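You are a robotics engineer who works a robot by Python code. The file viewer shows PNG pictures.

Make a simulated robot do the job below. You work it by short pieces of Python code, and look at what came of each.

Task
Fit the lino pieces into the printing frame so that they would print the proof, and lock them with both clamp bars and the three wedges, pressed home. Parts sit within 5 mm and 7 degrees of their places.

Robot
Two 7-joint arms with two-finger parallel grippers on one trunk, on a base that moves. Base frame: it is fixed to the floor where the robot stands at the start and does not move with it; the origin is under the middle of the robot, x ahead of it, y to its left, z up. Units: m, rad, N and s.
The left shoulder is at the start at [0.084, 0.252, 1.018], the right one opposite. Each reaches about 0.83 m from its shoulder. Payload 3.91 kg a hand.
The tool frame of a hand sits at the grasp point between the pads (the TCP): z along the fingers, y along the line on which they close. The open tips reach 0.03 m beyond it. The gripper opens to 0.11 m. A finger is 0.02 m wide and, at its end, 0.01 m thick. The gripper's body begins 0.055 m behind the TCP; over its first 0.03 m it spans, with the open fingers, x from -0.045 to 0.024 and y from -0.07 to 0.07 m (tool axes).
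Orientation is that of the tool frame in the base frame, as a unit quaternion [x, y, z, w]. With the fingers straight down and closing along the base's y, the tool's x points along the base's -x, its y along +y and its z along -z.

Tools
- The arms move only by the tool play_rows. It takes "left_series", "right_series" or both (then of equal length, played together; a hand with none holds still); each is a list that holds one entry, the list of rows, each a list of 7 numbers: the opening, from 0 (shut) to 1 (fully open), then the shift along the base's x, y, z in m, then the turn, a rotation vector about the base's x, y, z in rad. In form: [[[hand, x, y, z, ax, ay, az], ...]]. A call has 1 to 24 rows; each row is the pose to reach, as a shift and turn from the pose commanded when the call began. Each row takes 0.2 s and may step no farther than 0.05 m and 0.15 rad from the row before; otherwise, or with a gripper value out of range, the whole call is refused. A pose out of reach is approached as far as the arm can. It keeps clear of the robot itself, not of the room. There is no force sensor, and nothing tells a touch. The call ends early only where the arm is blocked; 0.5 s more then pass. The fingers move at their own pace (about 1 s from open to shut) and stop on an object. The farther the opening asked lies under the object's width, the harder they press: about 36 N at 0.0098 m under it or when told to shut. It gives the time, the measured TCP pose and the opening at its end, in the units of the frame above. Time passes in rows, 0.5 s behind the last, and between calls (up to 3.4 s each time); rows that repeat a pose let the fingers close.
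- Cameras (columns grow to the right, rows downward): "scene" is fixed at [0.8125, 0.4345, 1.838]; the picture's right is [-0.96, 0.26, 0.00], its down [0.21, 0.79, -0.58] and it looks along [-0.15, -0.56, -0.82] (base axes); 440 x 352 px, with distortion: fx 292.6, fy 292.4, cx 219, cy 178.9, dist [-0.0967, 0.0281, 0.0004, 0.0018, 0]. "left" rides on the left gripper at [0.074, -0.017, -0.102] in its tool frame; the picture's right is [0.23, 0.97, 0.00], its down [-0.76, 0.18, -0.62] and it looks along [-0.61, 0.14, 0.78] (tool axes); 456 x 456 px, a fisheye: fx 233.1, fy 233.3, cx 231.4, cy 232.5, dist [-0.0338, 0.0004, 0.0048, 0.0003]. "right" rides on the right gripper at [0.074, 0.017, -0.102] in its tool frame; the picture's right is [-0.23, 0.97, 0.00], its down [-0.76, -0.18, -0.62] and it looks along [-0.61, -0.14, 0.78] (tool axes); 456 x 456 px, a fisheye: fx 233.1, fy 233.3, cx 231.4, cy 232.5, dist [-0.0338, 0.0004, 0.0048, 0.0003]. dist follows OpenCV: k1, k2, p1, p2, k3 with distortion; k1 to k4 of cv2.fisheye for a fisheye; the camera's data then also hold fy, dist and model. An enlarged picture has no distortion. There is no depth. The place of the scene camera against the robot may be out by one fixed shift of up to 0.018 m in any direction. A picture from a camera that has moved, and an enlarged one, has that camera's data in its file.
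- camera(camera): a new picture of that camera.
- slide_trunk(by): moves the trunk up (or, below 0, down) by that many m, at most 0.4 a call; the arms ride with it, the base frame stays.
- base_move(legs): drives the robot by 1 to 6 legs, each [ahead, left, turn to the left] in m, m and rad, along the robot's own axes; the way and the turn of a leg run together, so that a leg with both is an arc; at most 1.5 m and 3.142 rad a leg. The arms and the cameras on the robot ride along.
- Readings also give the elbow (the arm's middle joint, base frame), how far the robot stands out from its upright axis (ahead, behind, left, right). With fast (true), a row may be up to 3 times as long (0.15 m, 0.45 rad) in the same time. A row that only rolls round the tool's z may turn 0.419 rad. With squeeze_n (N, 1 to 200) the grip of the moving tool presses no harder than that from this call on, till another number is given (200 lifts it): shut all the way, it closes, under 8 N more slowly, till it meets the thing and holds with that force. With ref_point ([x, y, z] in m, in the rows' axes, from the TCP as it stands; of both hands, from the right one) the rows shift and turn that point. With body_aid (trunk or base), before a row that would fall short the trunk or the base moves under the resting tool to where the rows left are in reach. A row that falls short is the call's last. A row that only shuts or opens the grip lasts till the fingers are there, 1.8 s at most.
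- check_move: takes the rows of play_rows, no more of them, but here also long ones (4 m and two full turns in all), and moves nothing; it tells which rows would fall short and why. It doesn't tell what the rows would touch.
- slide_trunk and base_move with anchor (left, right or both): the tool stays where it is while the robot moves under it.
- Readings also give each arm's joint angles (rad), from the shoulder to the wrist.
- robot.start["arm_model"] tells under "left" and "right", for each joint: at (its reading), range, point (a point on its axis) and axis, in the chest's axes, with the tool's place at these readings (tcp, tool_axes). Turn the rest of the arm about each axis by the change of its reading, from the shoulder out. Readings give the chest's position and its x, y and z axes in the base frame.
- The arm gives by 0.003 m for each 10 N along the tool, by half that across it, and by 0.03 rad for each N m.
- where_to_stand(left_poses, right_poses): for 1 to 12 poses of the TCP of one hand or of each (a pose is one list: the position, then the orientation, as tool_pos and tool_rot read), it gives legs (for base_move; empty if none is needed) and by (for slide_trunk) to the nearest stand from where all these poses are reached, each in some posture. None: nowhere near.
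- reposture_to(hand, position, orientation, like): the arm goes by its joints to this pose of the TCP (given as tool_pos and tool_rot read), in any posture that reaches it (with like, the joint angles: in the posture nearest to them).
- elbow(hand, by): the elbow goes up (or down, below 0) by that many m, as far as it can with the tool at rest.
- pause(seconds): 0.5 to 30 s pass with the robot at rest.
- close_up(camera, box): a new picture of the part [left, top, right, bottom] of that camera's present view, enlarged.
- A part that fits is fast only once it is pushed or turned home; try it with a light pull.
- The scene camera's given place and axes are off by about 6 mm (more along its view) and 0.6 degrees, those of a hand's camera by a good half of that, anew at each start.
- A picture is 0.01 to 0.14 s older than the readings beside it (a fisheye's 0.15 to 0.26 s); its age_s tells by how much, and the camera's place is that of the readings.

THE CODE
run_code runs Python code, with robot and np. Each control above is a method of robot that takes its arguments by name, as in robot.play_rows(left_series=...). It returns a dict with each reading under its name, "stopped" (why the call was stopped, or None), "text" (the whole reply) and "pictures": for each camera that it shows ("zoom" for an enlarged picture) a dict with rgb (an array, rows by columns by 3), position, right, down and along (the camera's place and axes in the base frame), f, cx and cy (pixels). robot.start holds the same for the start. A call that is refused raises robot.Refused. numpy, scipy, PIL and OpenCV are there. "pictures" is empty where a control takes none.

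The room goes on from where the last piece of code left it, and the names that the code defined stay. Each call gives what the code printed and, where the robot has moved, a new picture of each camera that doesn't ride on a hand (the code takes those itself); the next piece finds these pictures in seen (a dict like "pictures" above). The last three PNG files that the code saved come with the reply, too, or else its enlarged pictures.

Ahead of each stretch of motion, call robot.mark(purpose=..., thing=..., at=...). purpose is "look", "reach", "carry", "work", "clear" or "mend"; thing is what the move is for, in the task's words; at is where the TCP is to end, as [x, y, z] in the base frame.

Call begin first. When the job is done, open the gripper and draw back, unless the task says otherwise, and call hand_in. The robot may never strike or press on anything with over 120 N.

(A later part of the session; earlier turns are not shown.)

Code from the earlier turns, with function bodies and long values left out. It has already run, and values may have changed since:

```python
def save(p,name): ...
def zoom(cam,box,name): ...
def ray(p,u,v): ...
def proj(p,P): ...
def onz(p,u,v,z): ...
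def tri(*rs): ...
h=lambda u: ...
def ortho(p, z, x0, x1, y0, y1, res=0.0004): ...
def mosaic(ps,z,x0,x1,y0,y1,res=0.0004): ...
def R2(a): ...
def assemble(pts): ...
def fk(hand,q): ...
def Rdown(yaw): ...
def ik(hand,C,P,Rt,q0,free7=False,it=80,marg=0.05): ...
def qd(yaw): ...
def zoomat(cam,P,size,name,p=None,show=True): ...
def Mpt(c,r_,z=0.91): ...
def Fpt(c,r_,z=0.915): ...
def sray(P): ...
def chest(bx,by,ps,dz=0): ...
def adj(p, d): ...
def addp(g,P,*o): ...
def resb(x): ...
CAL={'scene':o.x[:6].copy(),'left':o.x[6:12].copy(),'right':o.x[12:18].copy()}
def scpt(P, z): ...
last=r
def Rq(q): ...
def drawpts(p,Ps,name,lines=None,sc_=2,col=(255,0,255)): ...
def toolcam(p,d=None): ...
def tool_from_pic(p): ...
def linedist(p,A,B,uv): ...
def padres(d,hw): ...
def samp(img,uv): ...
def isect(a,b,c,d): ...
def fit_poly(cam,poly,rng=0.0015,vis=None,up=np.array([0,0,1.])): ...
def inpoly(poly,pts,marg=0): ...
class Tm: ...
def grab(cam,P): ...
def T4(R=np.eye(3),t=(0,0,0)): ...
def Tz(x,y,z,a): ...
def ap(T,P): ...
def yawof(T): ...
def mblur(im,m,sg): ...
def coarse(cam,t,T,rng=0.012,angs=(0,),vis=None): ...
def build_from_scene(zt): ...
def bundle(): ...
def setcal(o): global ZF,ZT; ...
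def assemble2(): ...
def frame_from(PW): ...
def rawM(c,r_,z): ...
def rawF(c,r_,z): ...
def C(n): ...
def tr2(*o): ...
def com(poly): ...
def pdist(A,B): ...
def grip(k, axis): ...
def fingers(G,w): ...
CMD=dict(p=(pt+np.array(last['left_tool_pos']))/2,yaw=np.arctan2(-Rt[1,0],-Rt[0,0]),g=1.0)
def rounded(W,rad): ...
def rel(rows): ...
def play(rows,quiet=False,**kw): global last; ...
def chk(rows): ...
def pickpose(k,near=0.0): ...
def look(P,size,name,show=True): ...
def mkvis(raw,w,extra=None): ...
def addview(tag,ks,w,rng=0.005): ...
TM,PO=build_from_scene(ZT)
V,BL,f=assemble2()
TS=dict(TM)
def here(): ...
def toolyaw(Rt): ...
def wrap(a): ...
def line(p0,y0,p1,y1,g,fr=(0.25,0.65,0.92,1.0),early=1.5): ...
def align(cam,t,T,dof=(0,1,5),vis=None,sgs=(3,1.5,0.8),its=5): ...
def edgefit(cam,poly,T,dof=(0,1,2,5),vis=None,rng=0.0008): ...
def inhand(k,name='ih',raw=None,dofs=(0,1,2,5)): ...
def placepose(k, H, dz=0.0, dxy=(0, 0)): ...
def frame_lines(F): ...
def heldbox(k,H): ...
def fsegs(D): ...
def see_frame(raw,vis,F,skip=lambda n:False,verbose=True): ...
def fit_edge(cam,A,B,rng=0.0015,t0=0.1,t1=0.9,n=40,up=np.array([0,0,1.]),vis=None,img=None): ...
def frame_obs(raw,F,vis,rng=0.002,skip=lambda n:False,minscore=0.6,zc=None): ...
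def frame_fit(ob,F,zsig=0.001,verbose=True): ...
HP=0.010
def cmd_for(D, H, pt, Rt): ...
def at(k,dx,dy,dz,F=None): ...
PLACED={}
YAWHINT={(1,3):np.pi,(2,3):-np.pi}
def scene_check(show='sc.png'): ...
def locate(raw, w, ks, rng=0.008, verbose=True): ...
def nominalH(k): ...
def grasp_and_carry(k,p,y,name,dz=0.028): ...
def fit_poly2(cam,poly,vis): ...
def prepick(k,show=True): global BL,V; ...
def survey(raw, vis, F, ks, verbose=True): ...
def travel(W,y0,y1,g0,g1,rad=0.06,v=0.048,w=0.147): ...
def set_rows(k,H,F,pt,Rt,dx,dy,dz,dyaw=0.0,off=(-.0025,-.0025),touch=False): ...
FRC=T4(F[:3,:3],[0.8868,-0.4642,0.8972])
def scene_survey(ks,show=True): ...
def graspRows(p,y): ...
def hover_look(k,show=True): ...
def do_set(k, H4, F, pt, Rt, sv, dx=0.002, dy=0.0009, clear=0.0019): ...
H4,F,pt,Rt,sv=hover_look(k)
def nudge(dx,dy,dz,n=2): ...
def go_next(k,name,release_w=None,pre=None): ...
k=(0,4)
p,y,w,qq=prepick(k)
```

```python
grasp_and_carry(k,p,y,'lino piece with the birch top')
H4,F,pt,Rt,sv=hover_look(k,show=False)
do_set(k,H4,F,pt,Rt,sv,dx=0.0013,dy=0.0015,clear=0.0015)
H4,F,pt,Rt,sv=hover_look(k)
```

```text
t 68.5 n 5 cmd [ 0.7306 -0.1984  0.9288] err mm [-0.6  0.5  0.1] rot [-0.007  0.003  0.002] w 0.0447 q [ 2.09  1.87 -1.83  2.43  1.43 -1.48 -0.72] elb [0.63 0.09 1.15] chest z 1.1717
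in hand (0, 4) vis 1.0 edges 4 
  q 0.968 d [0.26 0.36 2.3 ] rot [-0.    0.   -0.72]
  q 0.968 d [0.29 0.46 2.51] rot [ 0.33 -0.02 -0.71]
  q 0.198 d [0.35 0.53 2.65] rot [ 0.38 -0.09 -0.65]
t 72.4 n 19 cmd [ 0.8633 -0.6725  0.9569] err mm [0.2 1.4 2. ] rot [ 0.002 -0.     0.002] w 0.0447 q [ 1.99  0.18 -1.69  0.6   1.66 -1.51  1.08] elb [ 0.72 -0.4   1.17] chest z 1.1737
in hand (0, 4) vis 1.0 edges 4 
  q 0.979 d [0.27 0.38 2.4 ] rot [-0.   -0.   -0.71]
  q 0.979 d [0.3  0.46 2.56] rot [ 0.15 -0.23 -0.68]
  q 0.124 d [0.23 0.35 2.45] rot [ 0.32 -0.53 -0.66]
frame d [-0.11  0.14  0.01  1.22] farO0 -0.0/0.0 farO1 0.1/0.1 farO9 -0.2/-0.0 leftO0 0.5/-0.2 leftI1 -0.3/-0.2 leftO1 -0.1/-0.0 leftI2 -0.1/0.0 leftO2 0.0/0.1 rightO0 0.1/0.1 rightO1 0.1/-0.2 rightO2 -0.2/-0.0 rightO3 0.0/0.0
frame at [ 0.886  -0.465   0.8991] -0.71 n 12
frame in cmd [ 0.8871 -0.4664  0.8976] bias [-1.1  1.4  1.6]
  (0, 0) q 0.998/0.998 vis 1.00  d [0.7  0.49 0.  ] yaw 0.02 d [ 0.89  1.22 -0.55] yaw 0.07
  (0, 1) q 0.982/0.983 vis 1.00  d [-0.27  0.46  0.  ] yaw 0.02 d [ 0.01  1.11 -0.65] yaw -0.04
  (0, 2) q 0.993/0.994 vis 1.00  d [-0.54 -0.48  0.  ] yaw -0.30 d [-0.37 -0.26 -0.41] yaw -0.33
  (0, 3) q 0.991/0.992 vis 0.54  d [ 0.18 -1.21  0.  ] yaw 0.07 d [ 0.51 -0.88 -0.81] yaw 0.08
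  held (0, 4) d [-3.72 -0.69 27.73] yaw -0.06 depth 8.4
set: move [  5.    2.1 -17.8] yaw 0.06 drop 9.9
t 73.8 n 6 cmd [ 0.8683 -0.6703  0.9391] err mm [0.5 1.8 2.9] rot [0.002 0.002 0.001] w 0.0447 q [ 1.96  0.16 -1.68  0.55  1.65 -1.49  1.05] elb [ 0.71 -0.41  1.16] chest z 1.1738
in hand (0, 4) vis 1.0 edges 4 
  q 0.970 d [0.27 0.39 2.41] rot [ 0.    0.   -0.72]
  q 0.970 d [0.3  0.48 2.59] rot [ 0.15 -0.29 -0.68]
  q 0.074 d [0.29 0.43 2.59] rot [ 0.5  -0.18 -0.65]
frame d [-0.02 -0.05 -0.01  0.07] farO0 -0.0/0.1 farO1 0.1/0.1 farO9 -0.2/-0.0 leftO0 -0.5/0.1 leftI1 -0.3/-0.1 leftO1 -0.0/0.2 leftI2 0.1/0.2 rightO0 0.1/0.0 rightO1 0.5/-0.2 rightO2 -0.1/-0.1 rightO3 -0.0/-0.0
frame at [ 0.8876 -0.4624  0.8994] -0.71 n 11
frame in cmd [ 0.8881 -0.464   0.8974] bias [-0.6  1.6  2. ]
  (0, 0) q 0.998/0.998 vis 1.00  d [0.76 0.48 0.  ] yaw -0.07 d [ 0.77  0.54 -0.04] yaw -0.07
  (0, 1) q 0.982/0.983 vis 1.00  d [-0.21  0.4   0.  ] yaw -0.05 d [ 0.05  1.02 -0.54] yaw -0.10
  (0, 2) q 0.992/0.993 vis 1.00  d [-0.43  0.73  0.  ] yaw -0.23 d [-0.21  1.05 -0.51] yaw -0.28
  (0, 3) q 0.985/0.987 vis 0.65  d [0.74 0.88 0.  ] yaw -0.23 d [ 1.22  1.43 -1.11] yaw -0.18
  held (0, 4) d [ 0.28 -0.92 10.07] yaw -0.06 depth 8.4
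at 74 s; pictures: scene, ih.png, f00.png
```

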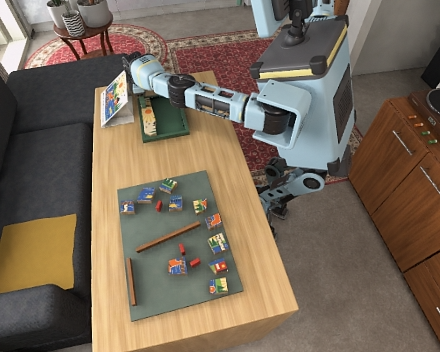

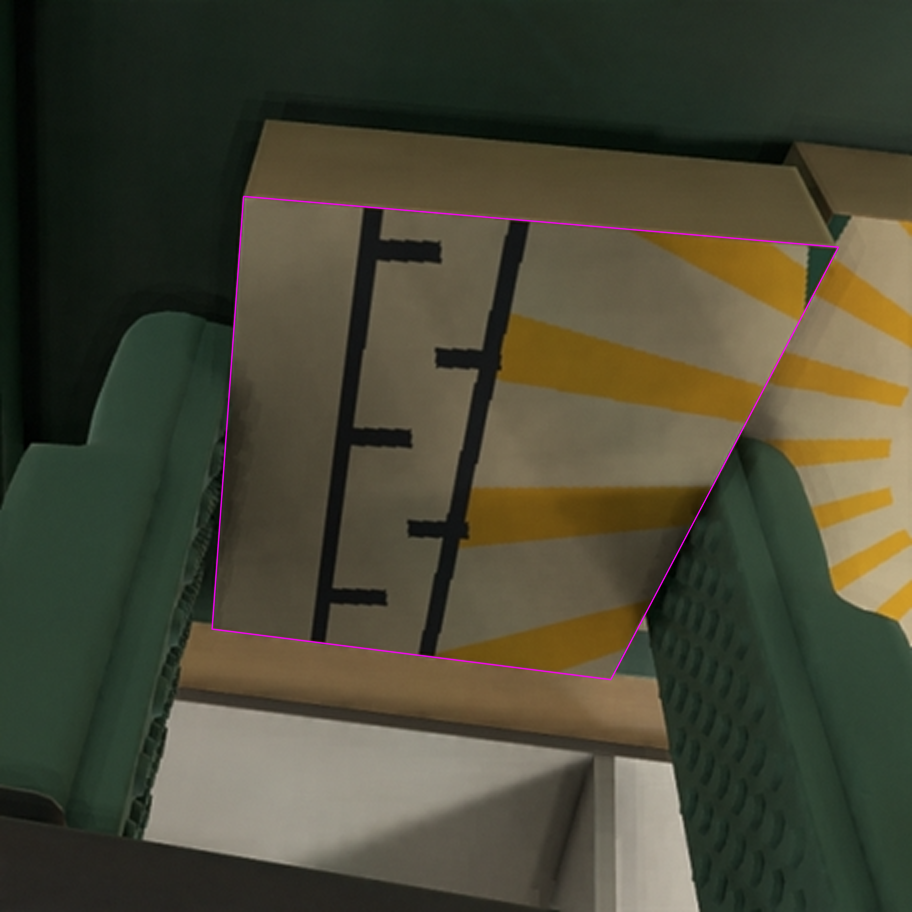

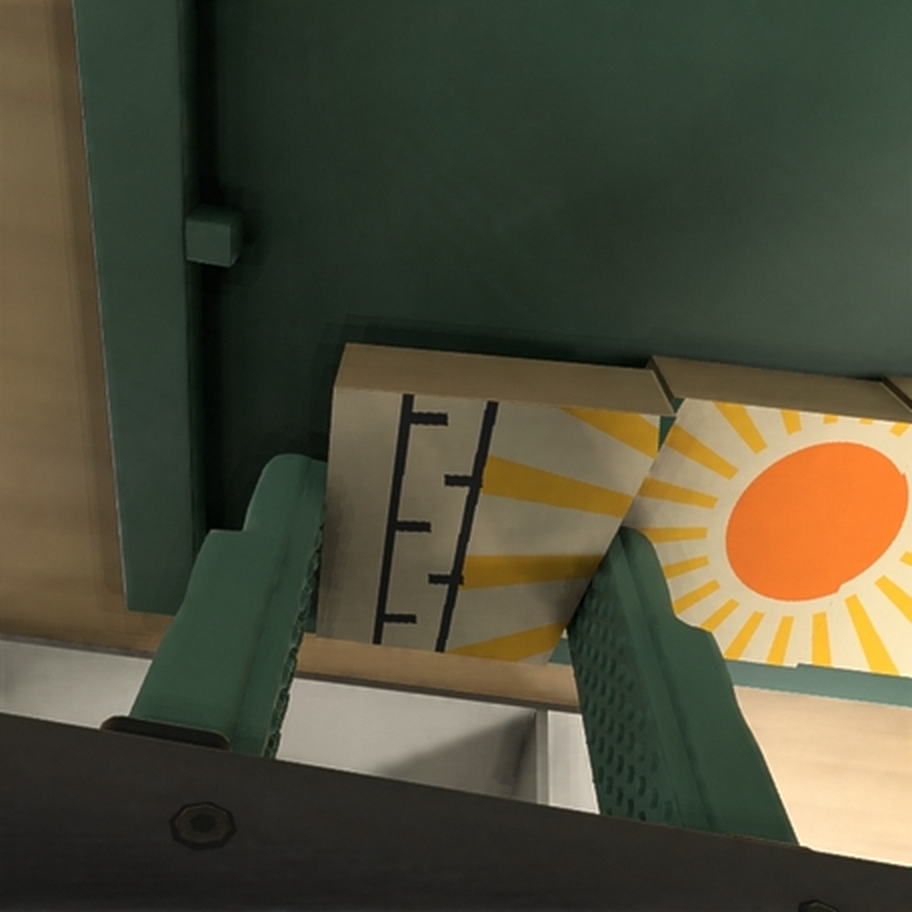

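```python
PLACED[k]=BL[k]
go_next((1,0),'lino piece with the fir trees',release_w=0.0465,pre=nudge(-.0002,.0012,0))
scene_survey(list(PLACED))
k=(1,0); p,y,w,qq=prepick(k)
```

```text
t 78.8 n 23 cmd [ 0.8319 -0.1943  0.964 ] err mm [ 0.  -0.4  1. ] rot [-0.005  0.002  0.003] w 0.0599 q [ 2.16  1.73 -1.76  2.07  1.54 -1.56 -1.2 ] elb [0.66 0.07 1.16] chest z 1.1741
 scene (0, 0) q 0.47 d [-0.5 -2.3] yaw -2.4
 scene (0, 1) q 0.97 d [-0.7 -0.4] yaw 0.0
 scene (0, 2) q 0.98 d [-0.8 -0.2] yaw -0.1
 scene (0, 3) q 0.98 d [ 0.4 -1.2] yaw -0.1
 scene (0, 4) q 0.99 d [ 0.  -2.1] yaw 1.0
(1, 0) q 0.993 vis 1.0 d4 [-2.4  0.4  0.3] bias [0.2 2.5 0.2] edge [0.84 0.   0.96 0.81] dpoly [[-0.0, 0.1], [0.0, 0.0], [0.1, 0.1], [0.1, 0.1]]
grip cmd [ 0.8302 -0.1965  0.931 ] move [ -1.7  -2.2 -33. ] -0.1 w 0.0456 block [227.8 148.7]
at 79 s; pictures: scene, sc.png, pick.png
```

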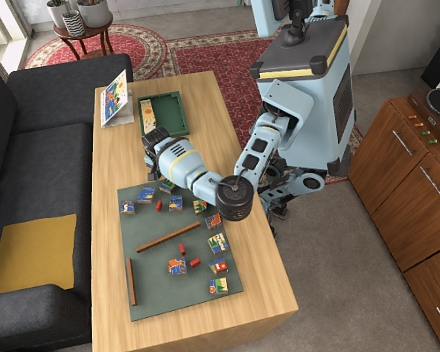

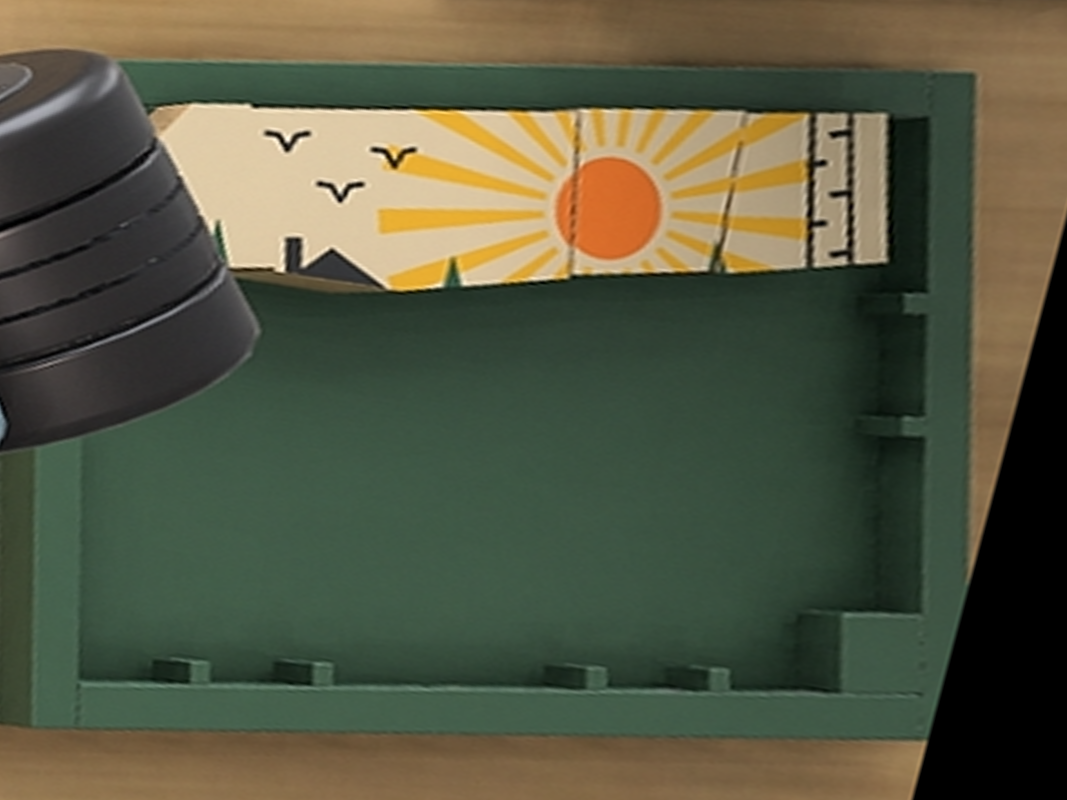

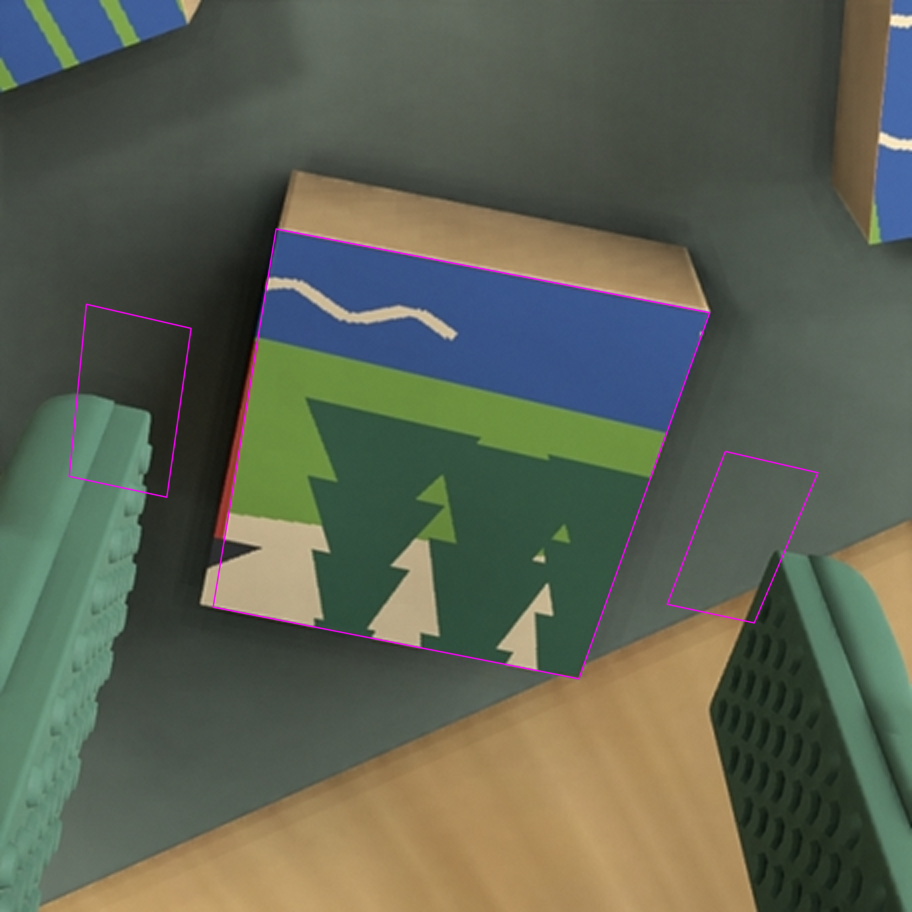

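```python
cam=C('h10'); s,T_=coarse(cam,TS[k],PO[k],0.009); T_,q4,_=align(cam,TS[k],T_,dof=(0,1,2,5))
for j,uv in [(1,(201,604)),(2,(276,229))]:
    P=ap(np.linalg.inv(T_),onz(cam,h(uv[0]),h(uv[1]),T_[2,3])); print(j,((P-TS[k].poly[j])*1000).round(2)); TS[k].poly[j,:2]=P[:2]
p,y,w,qq=prepick(k,show=False)
ZG=0.9315
FRS=Tz(0.8884,-0.4638,0.8972,np.radians(-0.72))
def do_set(k,H4,F,pt,Rt,sv,dx=0.0007,dy=0.0008,clear=0.0016):
    Fi=np.linalg.inv(F@T4(t=(0,0,HP))); lo=np.zeros(2)
    for j,ax in (((k[0],k[1]-1),1),((k[0]-1,k[1]),0),((k[0]-1,k[1]+1),0)):
        if j in sv and sv[j][2]>0.9:
            D=Fi@sv[j][0]; lo[ax]=min(lo[ax],((ap(D,TM[j].poly)-ap(BL[j],TM[j].poly))[:,ax]).min())
    dep=0.03-H4[2,3]; touch=(k[1]==0); off=(lo[0]-0.0025-dx,lo[1]-0.0028-dy)
    # blend what this picture shows with where the frame was found at the earlier settings, taken at the piece's place
    c=BL[k][:3,3]; seen_=ap(F,c)+np.array([0.0012,0.0007,-0.0004]); kept=ap(FRS,c)+pt-CMD['p']
    Fb=F.copy(); Fb[:3,3]+=0.4*seen_+0.6*kept-ap(F,c); print('seen-kept',((seen_-kept)*1000).round(1))
    play(set_rows(k,H4,Fb,pt,Rt,dx,dy,0.0002 if touch else dep+clear,off=off,touch=touch))
p[2]=ZG
grasp_and_carry(k,p,y,'lino piece with the fir trees')
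H4,F,pt,Rt,sv=hover_look(k,show=False)
do_set(k,H4,F,pt,Rt,sv)
H4,F,pt,Rt,sv=hover_look(k)
```

```text
1 [-1.01  0.97  0.  ]
2 [0.09 0.05 0.  ]
(1, 0) q 0.993 vis 1.0 d4 [-2.4  0.4  0.3] bias [0.2 2.5 0.2] edge [0.82 0.9  0.96 0.81] dpoly [[-0.1, 0.1], [-0.1, 0.1], [0.1, -0.1], [0.1, 0.1]]
grip cmd [ 0.8307 -0.1955  0.931 ] move [ -1.2  -1.2 -33. ] -1.3 w 0.0465 block [228.  148.7]
t 81.1 n 5 cmd [ 0.8307 -0.1955  0.9315] err mm [0.5 1.6 2.2] rot [-0.005  0.002  0.003] w 0.0457 q [ 2.1   1.72 -1.81  2.06  1.5  -1.46 -1.22] elb [0.67 0.06 1.16] chest z 1.1741
in hand (1, 0) vis 1.0 edges 4 
  q 0.988 d [ 1.22  1.22 -0.89] rot [ 0.   -0.    0.55]
  q 0.988 d [ 1.29  1.3  -0.69] rot [0.32 0.06 0.45]
  q 0.433 d [ 1.23  1.1  -1.12] rot [-0.11 -0.11  0.71]
t 85.4 n 21 cmd [ 0.8119 -0.4894  0.9601] err mm [ 0.1 -0.1  0.6] rot [ 0.002 -0.006 -0.002] w 0.0457 q [ 2.08  0.87 -1.74  1.72  1.61 -1.47  1.55] elb [ 0.79 -0.18  1.18] chest z 1.1729
in hand (1, 0) vis 1.0 edges 4 
  q 0.995 d [ 1.2   1.19 -0.93] rot [0.   0.   0.59]
  q 0.995 d [ 1.2   1.19 -0.92] rot [0.04 0.05 0.56]
  q 0.090 d [ 1.23  1.14 -1.01] rot [-0.01 -0.2   0.69]
frame d [ 0.04 -0.12 -0.11 -0.4 ] leftO1 -0.0/0.0 leftI2 -0.5/-0.5 leftO2 0.1/0.0 rightO0 -0.0/0.1 rightO1 0.1/-0.0 rightO2 -0.0/-0.1 nearO0 -0.2/-0.2 nearO1 0.2/0.1 nearO2 0.1/0.1 nearO3 0.0/-0.0 nearO4 -0.1/-0.1
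frame at [ 0.8878 -0.4656  0.8966] -1.0 n 11
frame in cmd [ 0.8868 -0.4645  0.8972] bias [ 1.  -1.1 -0.6]
  (0, 0) q 0.994/0.994 vis 0.55  d [0.78 0.58 0.  ] yaw 0.16 d [ 28.38   6.61 -33.02] yaw 0.15
  (0, 2) q 0.993/0.993 vis 0.80  d [-0.27  0.86  0.  ] yaw -0.06 d [-0.24  0.84 -0.04] yaw -0.07
  (0, 3) q 0.992/0.995 vis 0.84  d [ 0.87 -0.22  0.  ] yaw -0.05 d [ 1.47 -0.79 -0.81] yaw -0.01
  (0, 4) q 0.997/0.997 vis 0.83  d [ 0.56 -1.04  0.  ] yaw 0.94 d [ 0.63 -1.13 -0.09] yaw 0.94
  held (1, 0) d [-2.76 -2.93 27.97] yaw 0.11 depth 5.1
seen-kept [-0.5  0.3 -0.4]
set: move [  5.    4.2 -27.9] yaw -0.11 drop 0.2
t 87.0 n 6 cmd [ 0.817  -0.4852  0.9322] err mm [-0.5 -1.7  2.6] rot [-0.    -0.006  0.   ] w 0.0457 q [ 2.05  0.88 -1.77  1.71  1.58 -1.41  1.54] elb [ 0.79 -0.18  1.17] chest z 1.1727
in hand (1, 0) vis 1.0 edges 4 
  q 0.995 d [ 1.17  1.17 -0.97] rot [ 0.   -0.    0.57]
  q 0.995 d [ 1.2   1.2  -0.89] rot [ 0.1  -0.    0.55]
  q 0.166 d [ 1.21  1.17 -0.79] rot [-0.16  0.15  0.59]
frame d [ 0.01 -0.07 -0.03 -0.14] leftO1 -0.1/0.0 leftI2 -0.4/-0.3 leftO2 0.1/0.1 rightO0 0.0/0.0 rightO1 0.0/-0.0 nearO0 0.0/0.1 nearO1 -0.0/-0.0 nearO2 -0.0/-0.0 nearO3 -0.0/-0.0
frame at [ 0.8875 -0.4645  0.8982] -0.77 n 9
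frame in cmd [ 0.8873 -0.4634  0.8979] bias [ 0.3 -1.1  0.3]
  (0, 0) q 0.997/0.998 vis 0.49  d [1.06 0.18 0.  ] yaw -0.20 d [ 1.51  0.32 -0.56] yaw -0.04
  (0, 2) q 0.992/0.992 vis 0.46  d [-0.27  0.67  0.  ] yaw -0.21 d [ 0.04  0.44 -0.37] yaw -0.26
  (0, 3) q 0.994/0.995 vis 0.36  d [ 0.89 -0.24  0.  ] yaw -0.24 d [ 1.55 -0.95 -0.82] yaw -0.09
  (0, 4) q 0.997/0.997 vis 0.56  d [ 0.44 -1.05  0.  ] yaw 0.93 d [ 0.61 -1.33 -0.21] yaw 0.93
  held (1, 0) d [ 1.66  0.41 -0.69] yaw -0.11 depth 5.0
at 87 s; pictures: scene, ih.png, f00.png
```

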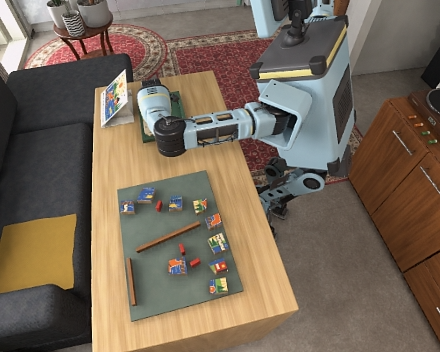

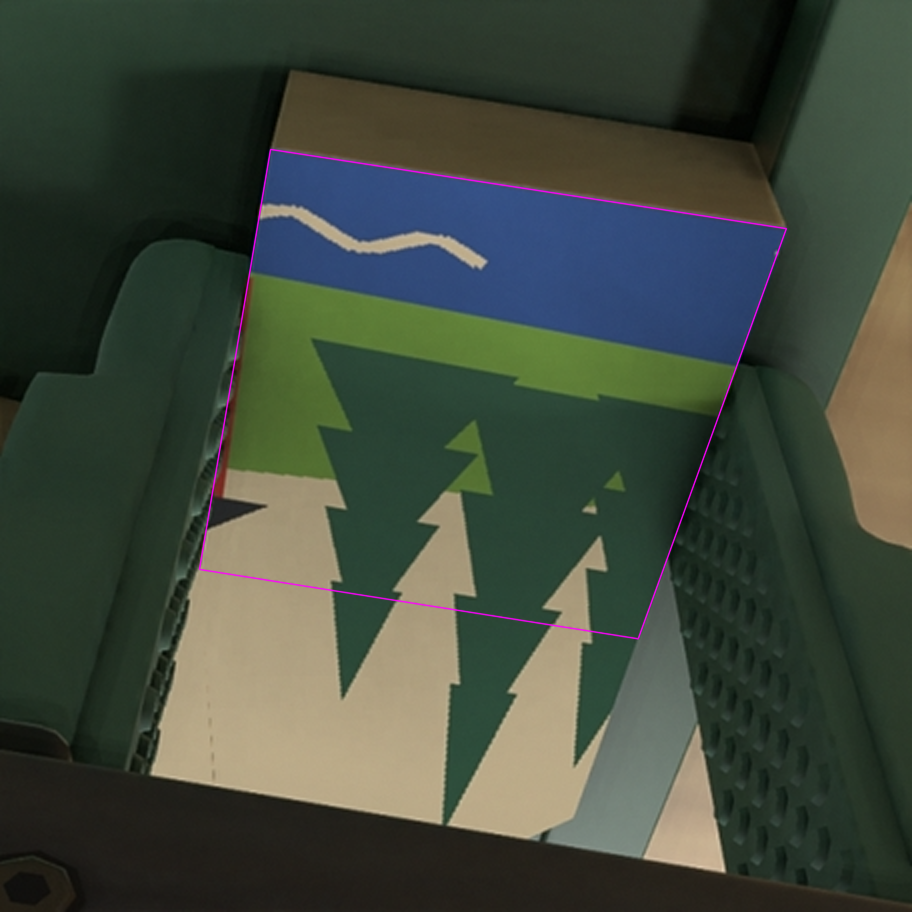

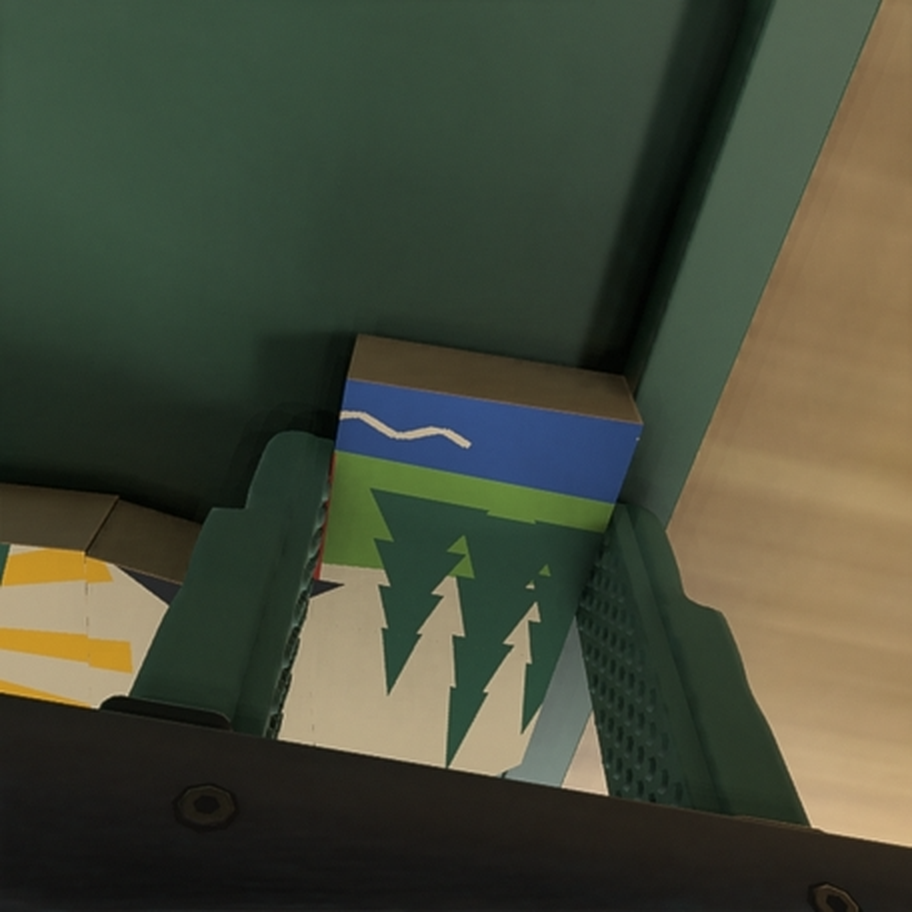

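```python
PLACED[k]=BL[k]
go_next((1,1),'lino piece with the house',release_w=0.0465)
scene_survey(list(PLACED))
k=(1,1); p,y,w,qq=prepick(k)
```

```text
t 91.5 n 20 cmd [0.7278 0.1572 0.964 ] err mm [-1.5  0.6  0.5] rot [ 0.002 -0.001 -0.   ] w 0.0595 q [ 2.07  2.52 -1.59  1.8   1.51 -1.61  1.83] elb [0.42 0.13 1.15] chest z 1.1733
 scene (0, 0) q 0.99 d [ 0.6 -0.2] yaw 0.1
 scene (0, 1) q 0.97 d [ 0.3 -0.1] yaw -0.3
 scene (0, 2) q 0.98 d [-0.8 -0. ] yaw -0.2
 scene (0, 3) q 0.98 d [ 0.4 -1. ] yaw -0.1
 scene (0, 4) q 0.99 d [ 0.  -1.9] yaw 1.0
 scene (1, 0) q 0.99 d [ 0.6 -0.1] yaw -0.0
(1, 1) q 0.994 vis 1.0 d4 [-1.7  1.7 -0.5] bias [-0.4  0.8 -1.1] edge [0.7  0.9  0.87 0.92] dpoly [[0.0, 0.1], [-0.1, 0.3], [0.2, 0.0], [-0.1, 0.1]]
grip cmd [0.7276 0.1585 0.9315] move [ -0.2   1.3 -32.5] -0.3 w 0.0459 block [228.  148.7]
at 92 s; pictures: scene, sc.png, pick.png
```

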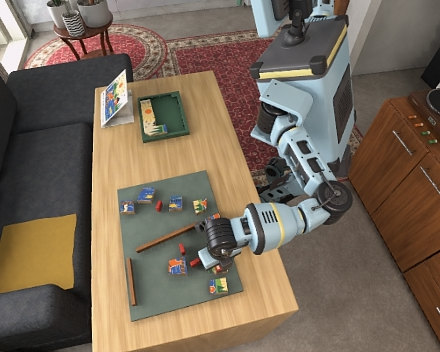

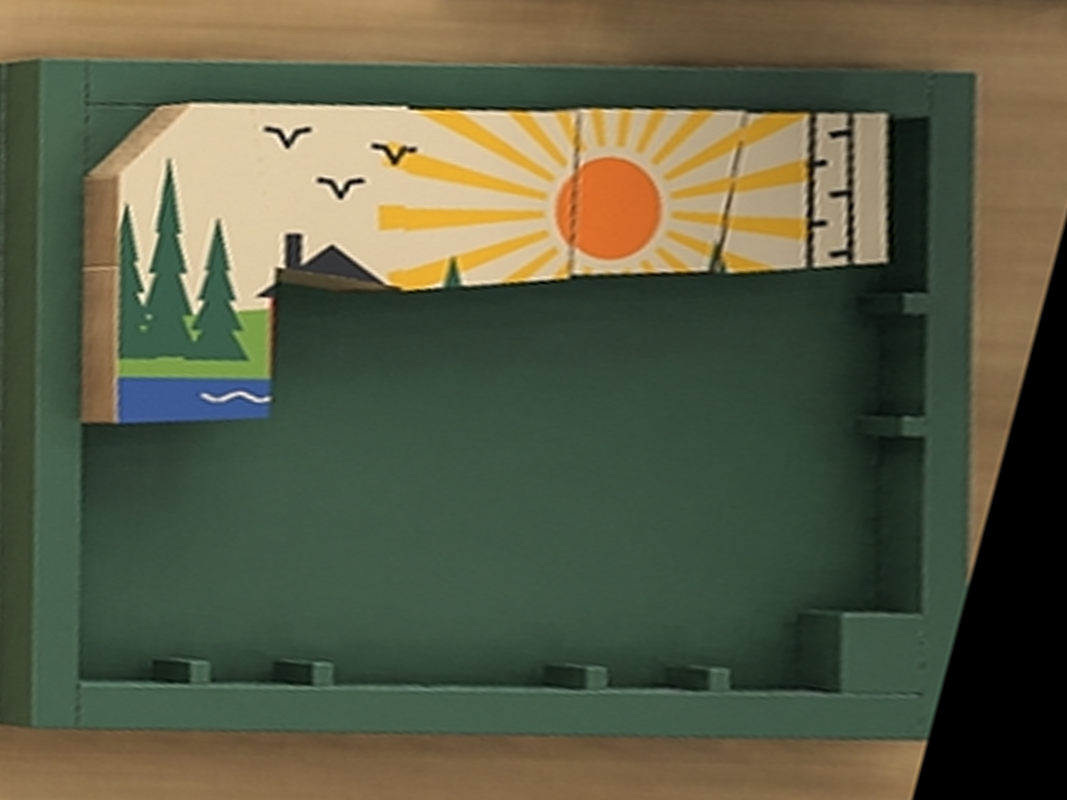

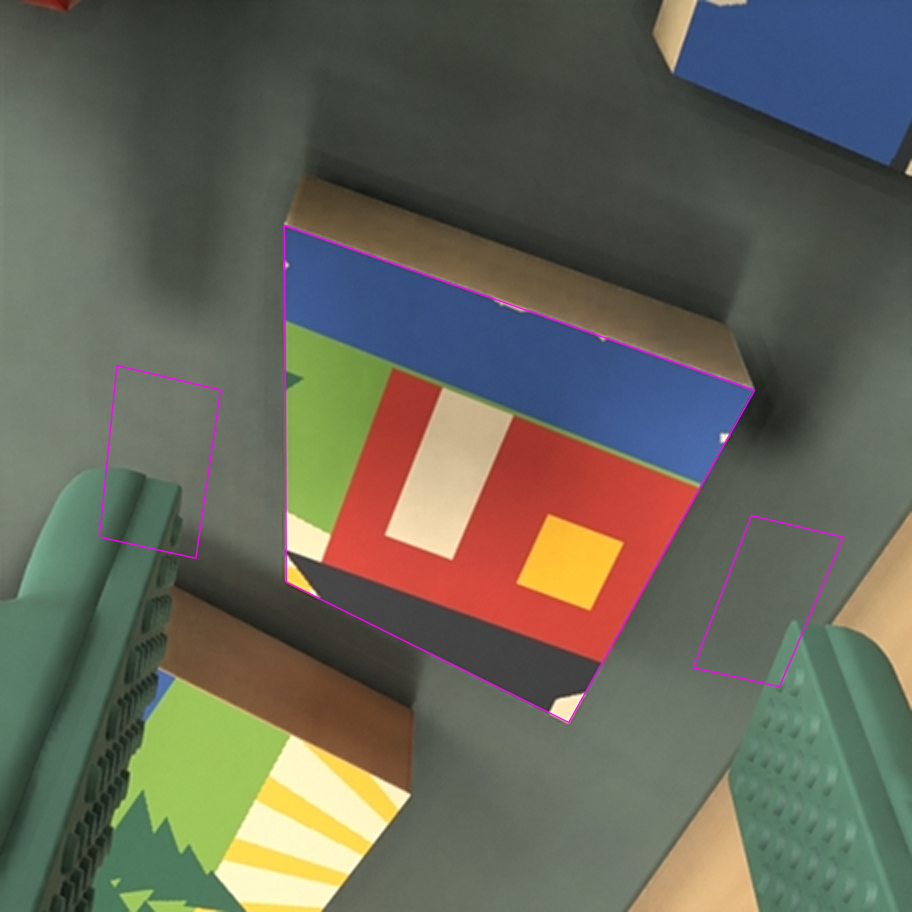

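```python
p[2]=ZG-0.0003
grasp_and_carry(k,p,y,'lino piece with the house')
H4,F,pt,Rt,sv=hover_look(k)
```

```text
t 93.7 n 5 cmd [0.7276 0.1585 0.9312] err mm [0.  2.3 1.3] rot [-0.001 -0.004 -0.002] w 0.0443 q [ 2.12  2.52 -1.69  1.78  1.45 -1.55  1.81] elb [0.42 0.13 1.13] chest z 1.1752
in hand (1, 1) vis 1.0 edges 4 
  q 0.984 d [-0.21 -0.29  0.03] rot [-0.    0.    0.36]
  q 0.984 d [-0.14 -0.44  0.35] rot [-0.32 -0.24  0.28]
  q 0.132 d [-0.2  -0.27  0.  ] rot [0.01 0.11 0.38]
t 97.9 n 20 cmd [ 0.8157 -0.5339  0.9592] err mm [-0.1 -0.3  0.2] rot [-0.002 -0.     0.004] w 0.044 q [ 1.98  0.74 -1.6   1.56  1.56 -1.52  1.69] elb [ 0.79 -0.23  1.16] chest z 1.1743
in hand (1, 1) vis 1.0 edges 4 
  q 0.990 d [-0.22 -0.21 -0.04] rot [ 0.   -0.    0.31]
  q 0.991 d [-0.24 -0.17 -0.14] rot [ 0.26 -0.26  0.18]
  q 0.172 d [-0.19 -0.22 -0.07] rot [-0.03  0.25  0.41]
frame d [-0.02 -0.04 -0.12  0.33] farO2 -0.1/-0.1 farO3 -0.0/-0.0 farO4 0.2/0.2 leftO1 0.1/0.1 leftI2 -0.6/-0.3 leftO2 -0.1/0.1 rightO0 0.3/0.0 rightO1 0.1/-0.1 rightO2 -0.1/-0.2 nearO0 -0.3/-0.3 nearO1 0.2/0.1 nearO2 0.1/0.0 nearO3 0.1/-0.0 nearO4 -0.0/-0.1
frame at [ 0.8856 -0.4634  0.8954] -0.87 n 14
frame in cmd [ 0.8865 -0.4636  0.8974] bias [-0.8  0.3 -2. ]
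  (0, 0) q 0.870/0.895 vis 0.31  d [-4.96 -1.28  0.  ] yaw 3.86 d [ 11.83   7.42 -24.17] yaw 5.76
  (0, 1) q 0.989/0.990 vis 0.54  d [1.09 0.38 0.  ] yaw -0.26 d [ 1.38  0.46 -0.36] yaw -0.26
  (0, 2) q 0.996/0.996 vis 0.22  d [-0.18  0.62  0.  ] yaw -0.09 d [ 0.21  0.48 -0.57] yaw -0.10
  (0, 3) q 0.991/0.994 vis 1.00  d [ 0.96 -0.3   0.  ] yaw -0.14 d [ 1.64 -0.63 -0.99] yaw -0.09
  (0, 4) q 0.996/0.998 vis 1.00  d [ 0.49 -0.96  0.  ] yaw 0.99 d [ 0.97 -1.43 -0.67] yaw 0.99
  (1, 0) q 0.999/0.999 vis 0.40  d [1.53 0.4  0.  ] yaw -0.10 d [ 1.63  0.52 -0.3 ] yaw -0.13
  held (1, 1) d [-2.58 -3.74 27.77] yaw 0.12 depth 6.0
at 98 s; pictures: scene, ih.png, f00.png
```

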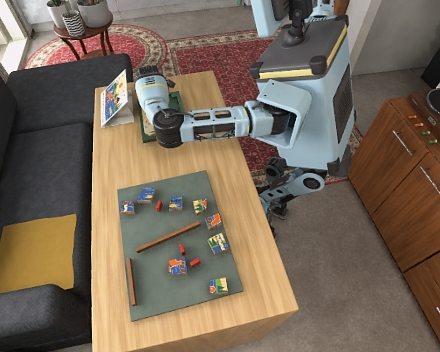

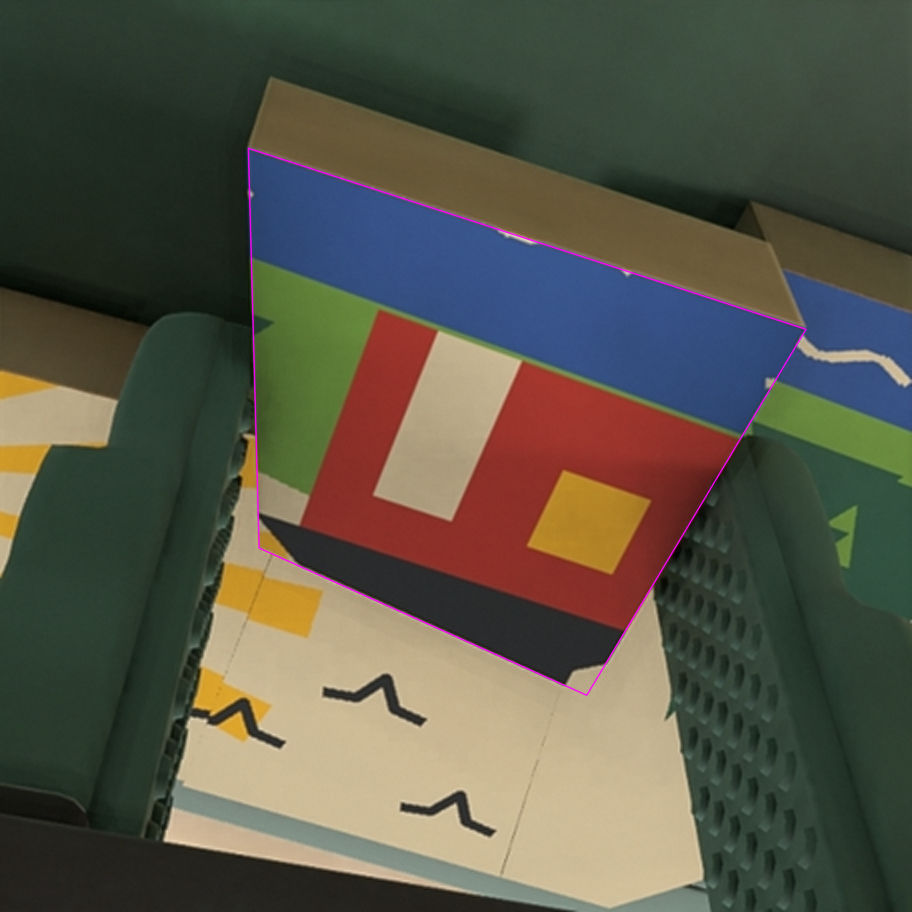

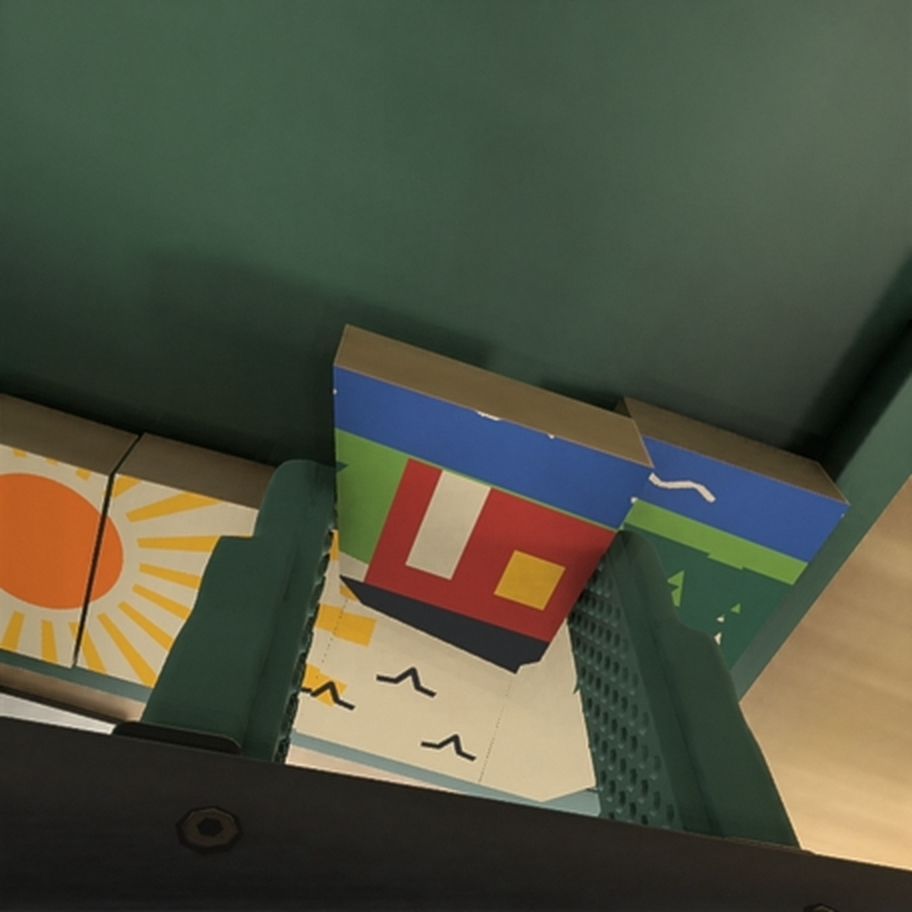

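```python
HP=0.0095
do_set(k,H4,F,pt,Rt,sv,dx=0.0012,dy=0.0008,clear=0.0018)
H4,F,pt,Rt,sv=hover_look(k)
```

```text
seen-kept [-0.9  1.  -0.2]
set: move [  5.6   4.5 -20.8] yaw -0.12 drop 7.8
t 99.2 n 6 cmd [ 0.8213 -0.5293  0.9384] err mm [-3.8 -2.   3.2] rot [-0.002  0.002  0.   ] w 0.044 q [ 1.94  0.75 -1.61  1.56  1.54 -1.5   1.67] elb [ 0.79 -0.23  1.15] chest z 1.1746
in hand (1, 1) vis 1.0 edges 4 
  q 0.990 d [-0.22 -0.2  -0.05] rot [-0.   -0.    0.31]
  q 0.990 d [-0.25 -0.15 -0.18] rot [ 0.3  -0.28  0.17]
  q 0.205 d [-0.17 -0.23 -0.02] rot [-0.01  0.2   0.37]
frame d [ 0.03  0.6  -0.54  2.25] farO4 0.2/-0.2 leftO1 -0.0/0.0 leftI2 -0.4/-0.1 leftO2 -0.1/0.1 rightO0 -0.0/0.0
frame at [ 0.883  -0.4636  0.9002] -0.57 n 5
frame in cmd [ 0.8864 -0.4616  0.8966] bias [-3.3 -2.   3.5]
  (0, 1) q 0.986/0.987 vis 0.44  d [4.99 0.73 0.  ] yaw -0.17 d [ 5.16  0.78 -0.21] yaw -0.19
  (0, 2) q 0.998/0.998 vis 0.24  d [3.67 1.09 0.  ] yaw -0.26 d [ 3.91  1.   -0.3 ] yaw -0.25
  (0, 3) q 0.994/0.996 vis 0.89  d [4.73 0.19 0.  ] yaw -0.24 d [ 5.38 -0.16 -0.84] yaw -0.19
  (0, 4) q 0.998/0.998 vis 1.00  d [ 4.22 -0.59  0.  ] yaw 0.78 d [ 4.37 -0.74 -0.18] yaw 0.78
  (1, 0) q 0.992/0.993 vis 0.37  d [5.57 0.77 0.  ] yaw -0.22 d [ 5.8   1.03 -0.57] yaw -0.29
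  held (1, 1) d [ 2.72 -0.76  8.22] yaw -0.3 depth 5.9
at 99 s; pictures: scene, ih.png, f00.png
```

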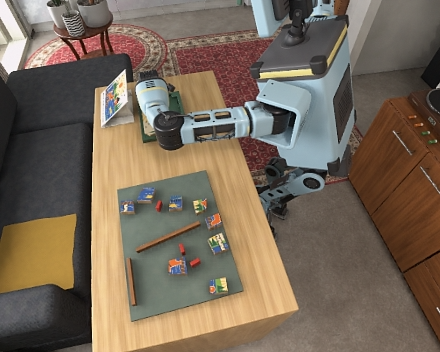

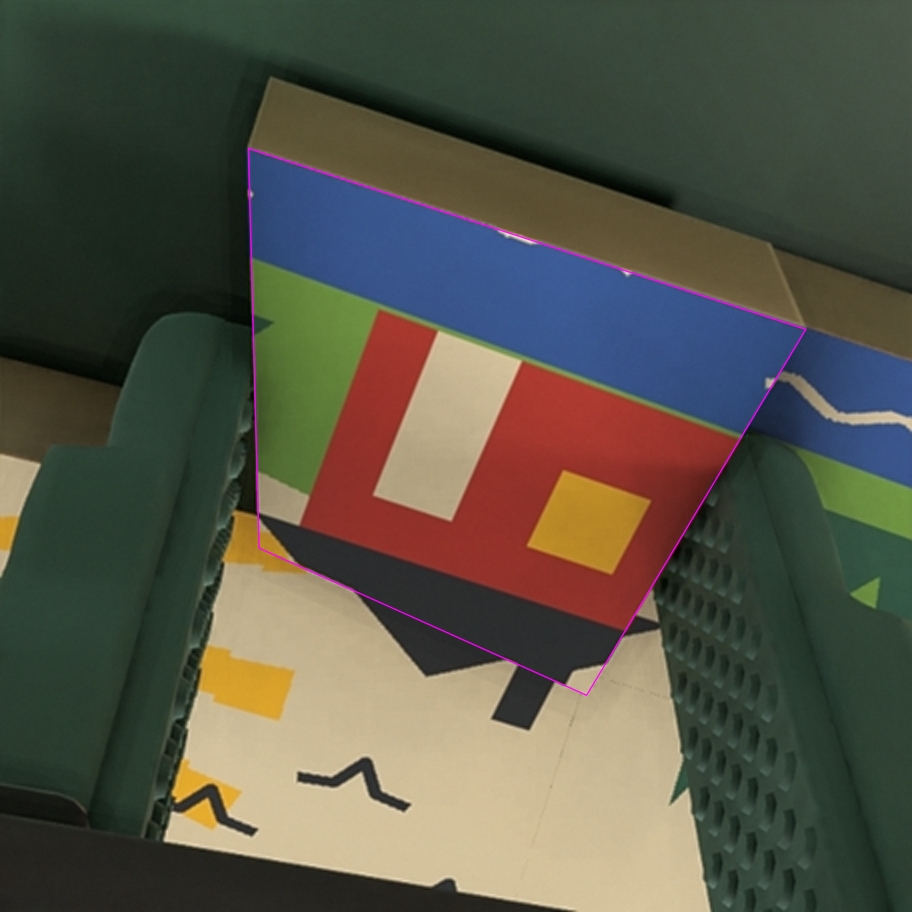

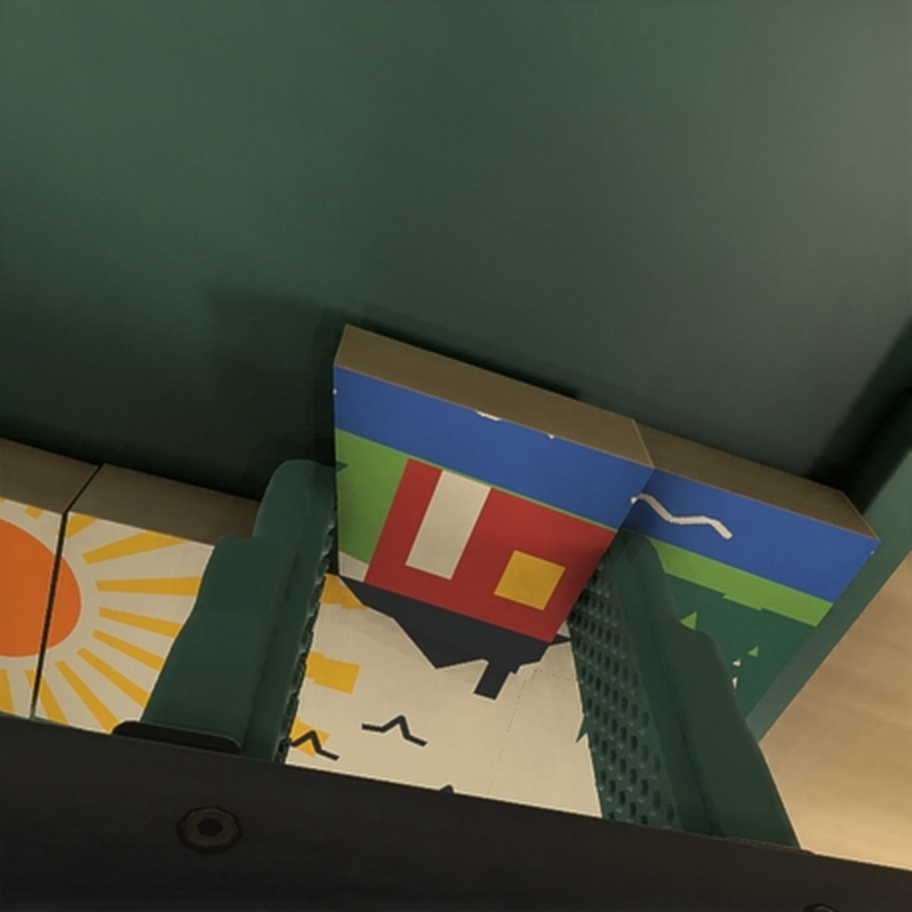

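```python
FRW=Tz(0.8871,-0.4641,0.8978,np.radians(-0.78))
def hover_look(k,show=True,verbose=False):
    H4,H6,qq=inhand(k); raw,pt,Rt=here()
    vis=mkvis(raw,last['left_grip_width'],[heldbox(k,H4)])
    def skip(n):
        if n[:4]=='farI': return True
        if n[:5]=='leftI': return (int(n[-1]),0) in PLACED or (int(n[-1])+1,0) in PLACED
        return False
    F=see_frame(raw,vis,FRW,skip,verbose=False); print('bias',((pt-CMD['p'])*1000).round(1))
    sv=survey(raw,vis,F,list(PLACED),verbose=False); Fi=np.linalg.inv(F@T4(t=(0,0,HP))); s=''
    sv={j:v for j,v in sv.items() if v[2]>0.96 and abs((Fi@v[1])[2,3])<0.004}
    zs=[(Fi@v[1])[2,3] for v in sv.values() if v[3]>0.35]; dz=float(np.median(zs)) if zs else 0.0
    o_=adj(raw,CAL['left'])['position']; z1=F[2,3]+HP+dz
    for j,v in sv.items():
        T_=v[0].copy(); T_[:3,3]=o_+(T_[:3,3]-o_)*(z1-o_[2])/(T_[2,3]-o_[2]); sv[j]=(T_,)+v[1:]; D=Fi@T_
        s+=' %d%d(%.1f,%.1f,%.1f°)'%(*j,*((D[:2,3]-BL[j][:2,3])*1000),np.degrees(wrap(yawof(D)-yawof(BL[j]))))
    print('laid:',s,'dz %.1f'%(dz*1000))
    D=Fi@T4(Rt,pt)@H4; dep=0.03-H4[2,3]; P=ap(D,TM[k].poly); gaps={}
    for nm,j,e in (('top',(k[0]-1,k[1]),(0,1)),('left',(k[0],k[1]-1),(3,0))):
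        if j in sv:
            Q=ap(Fi@sv[j][0],TM[j].poly); a,b=(Q[3],Q[2]) if nm=='top' else (Q[2],Q[1]); d=(b-a)[:2]/np.linalg.norm((b-a)[:2]); n=np.array([-d[1],d[0]])
            n*=np.sign(n[0 if nm=='top' else 1]); gaps[nm]=np.array([(a-P[i])[:2]@n for i in e])
    G_=dict(gaps,clear=D[2,3]-dz-dep,d=D[:3,3]-BL[k][:3,3])
    print('held',k,'d',(G_['d']*1000).round(2),'yaw',np.degrees(wrap(yawof(D)-yawof(BL[k]))).round(2),'depth %.1f finger clear %.1f'%(dep*1000,G_['clear']*1000),{n:(g*1000).round(1).tolist() for n,g in gaps.items()})
    globals()['GAP']=G_
    if show: zoomat('left',(T4(Rt,pt)@H4)[:3,3]-[0,0,0.015],190,'f00',p=raw)
    return H4,F,pt,Rt,sv
def closing(k,extra=0.0004):
    gx=GAP['top'].min() if 'top' in GAP else 0.0014-GAP['d'][0]; gy=GAP['left'].min() if 'left' in GAP else 0.0006-GAP['d'][1]
    dz=min(0,0.0016-GAP['clear']) if k[1]>0 else min(0,-GAP['d'][2])
    d=np.array([gx+extra if gx>0.0005 else 0,gy+extra if gy>0.0005 else 0,dz if dz<-0.0006 else 0]); print('closing',(d*1000).round(1)); assert np.abs(d).max()<0.005
    return nudge(*d) if np.abs(d).max()>0 else None
H4,F,pt,Rt,sv=hover_look(k,show=False)
pre=closing(k)
PLACED[k]=BL[k]
go_next((1,2),"lino piece with the dog's head",release_w=0.046,pre=pre)
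scene_survey(list(PLACED))
k=(1,2); p,y,w,qq=prepick(k)
```

```text
in hand (1, 1) vis 1.0 edges 4 
  q 0.990 d [-0.22 -0.2  -0.05] rot [-0.   -0.    0.32]
  q 0.990 d [-0.25 -0.15 -0.17] rot [ 0.29 -0.28  0.17]
  q 0.224 d [-0.17 -0.22 -0.02] rot [0.   0.23 0.37]
frame at [ 0.8873 -0.4635  0.8996] -0.68 n 11
bias [-3.3 -2.   3.5]
laid:  01(1.2,0.7,-0.1°) 02(-0.1,0.7,-0.1°) 03(1.1,-0.1,-0.1°) 04(0.7,-1.2,0.9°) 10(1.5,0.7,-0.2°) dz 0.1
held (1, 1) d [-1.43 -1.05  8.8 ] yaw -0.19 depth 5.9 finger clear 2.7 {'top': [2.6, 2.4], 'left': [1.8, 2.0]}
closing [ 2.8  2.2 -1.1]
t 103.4 n 18 cmd [ 0.7311 -0.0777  0.964 ] err mm [-0.4 -0.5  0. ] rot [0.002 0.    0.002] w 0.0601 q [ 2.02  2.25 -1.61  2.36  1.54 -1.57  0.96] elb [0.51 0.13 1.16] chest z 1.1708
 scene (0, 0) q 0.99 d [ 0.7 -0.8] yaw 0.1
 scene (0, 1) q 0.97 d [ 0.4 -1.1] yaw 0.1
 scene (0, 2) q 0.98 d [ 0.3 -3.4] yaw -0.2
 scene (0, 3) q 0.99 d [ 0.5 -3.5] yaw -0.0
 scene (0, 4) q 0.99 d [-0.1 -3.4] yaw 0.2
 scene (1, 0) q 0.99 d [ 0.7 -0.9] yaw -0.0
 scene (1, 1) q 0.99 d [-0.1 -1.4] yaw 0.0
(1, 2) q 0.987 vis 1.0 d4 [ 1.3  0.8 -0.4] bias [ 1.5 -0.3 -0.7] edge [0.   0.   0.83 0.86] dpoly [[-0.0, -0.1], [-0.0, 0.0], [0.4, -0.0], [-0.4, -0.6]]
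grip cmd [ 0.7318 -0.0767  0.9313] move [  0.7   1.  -32.7] 0.2 w 0.0457 block [227.9 148.7]
at 103 s; pictures: scene, ih.png, sc.png, pick.png
```

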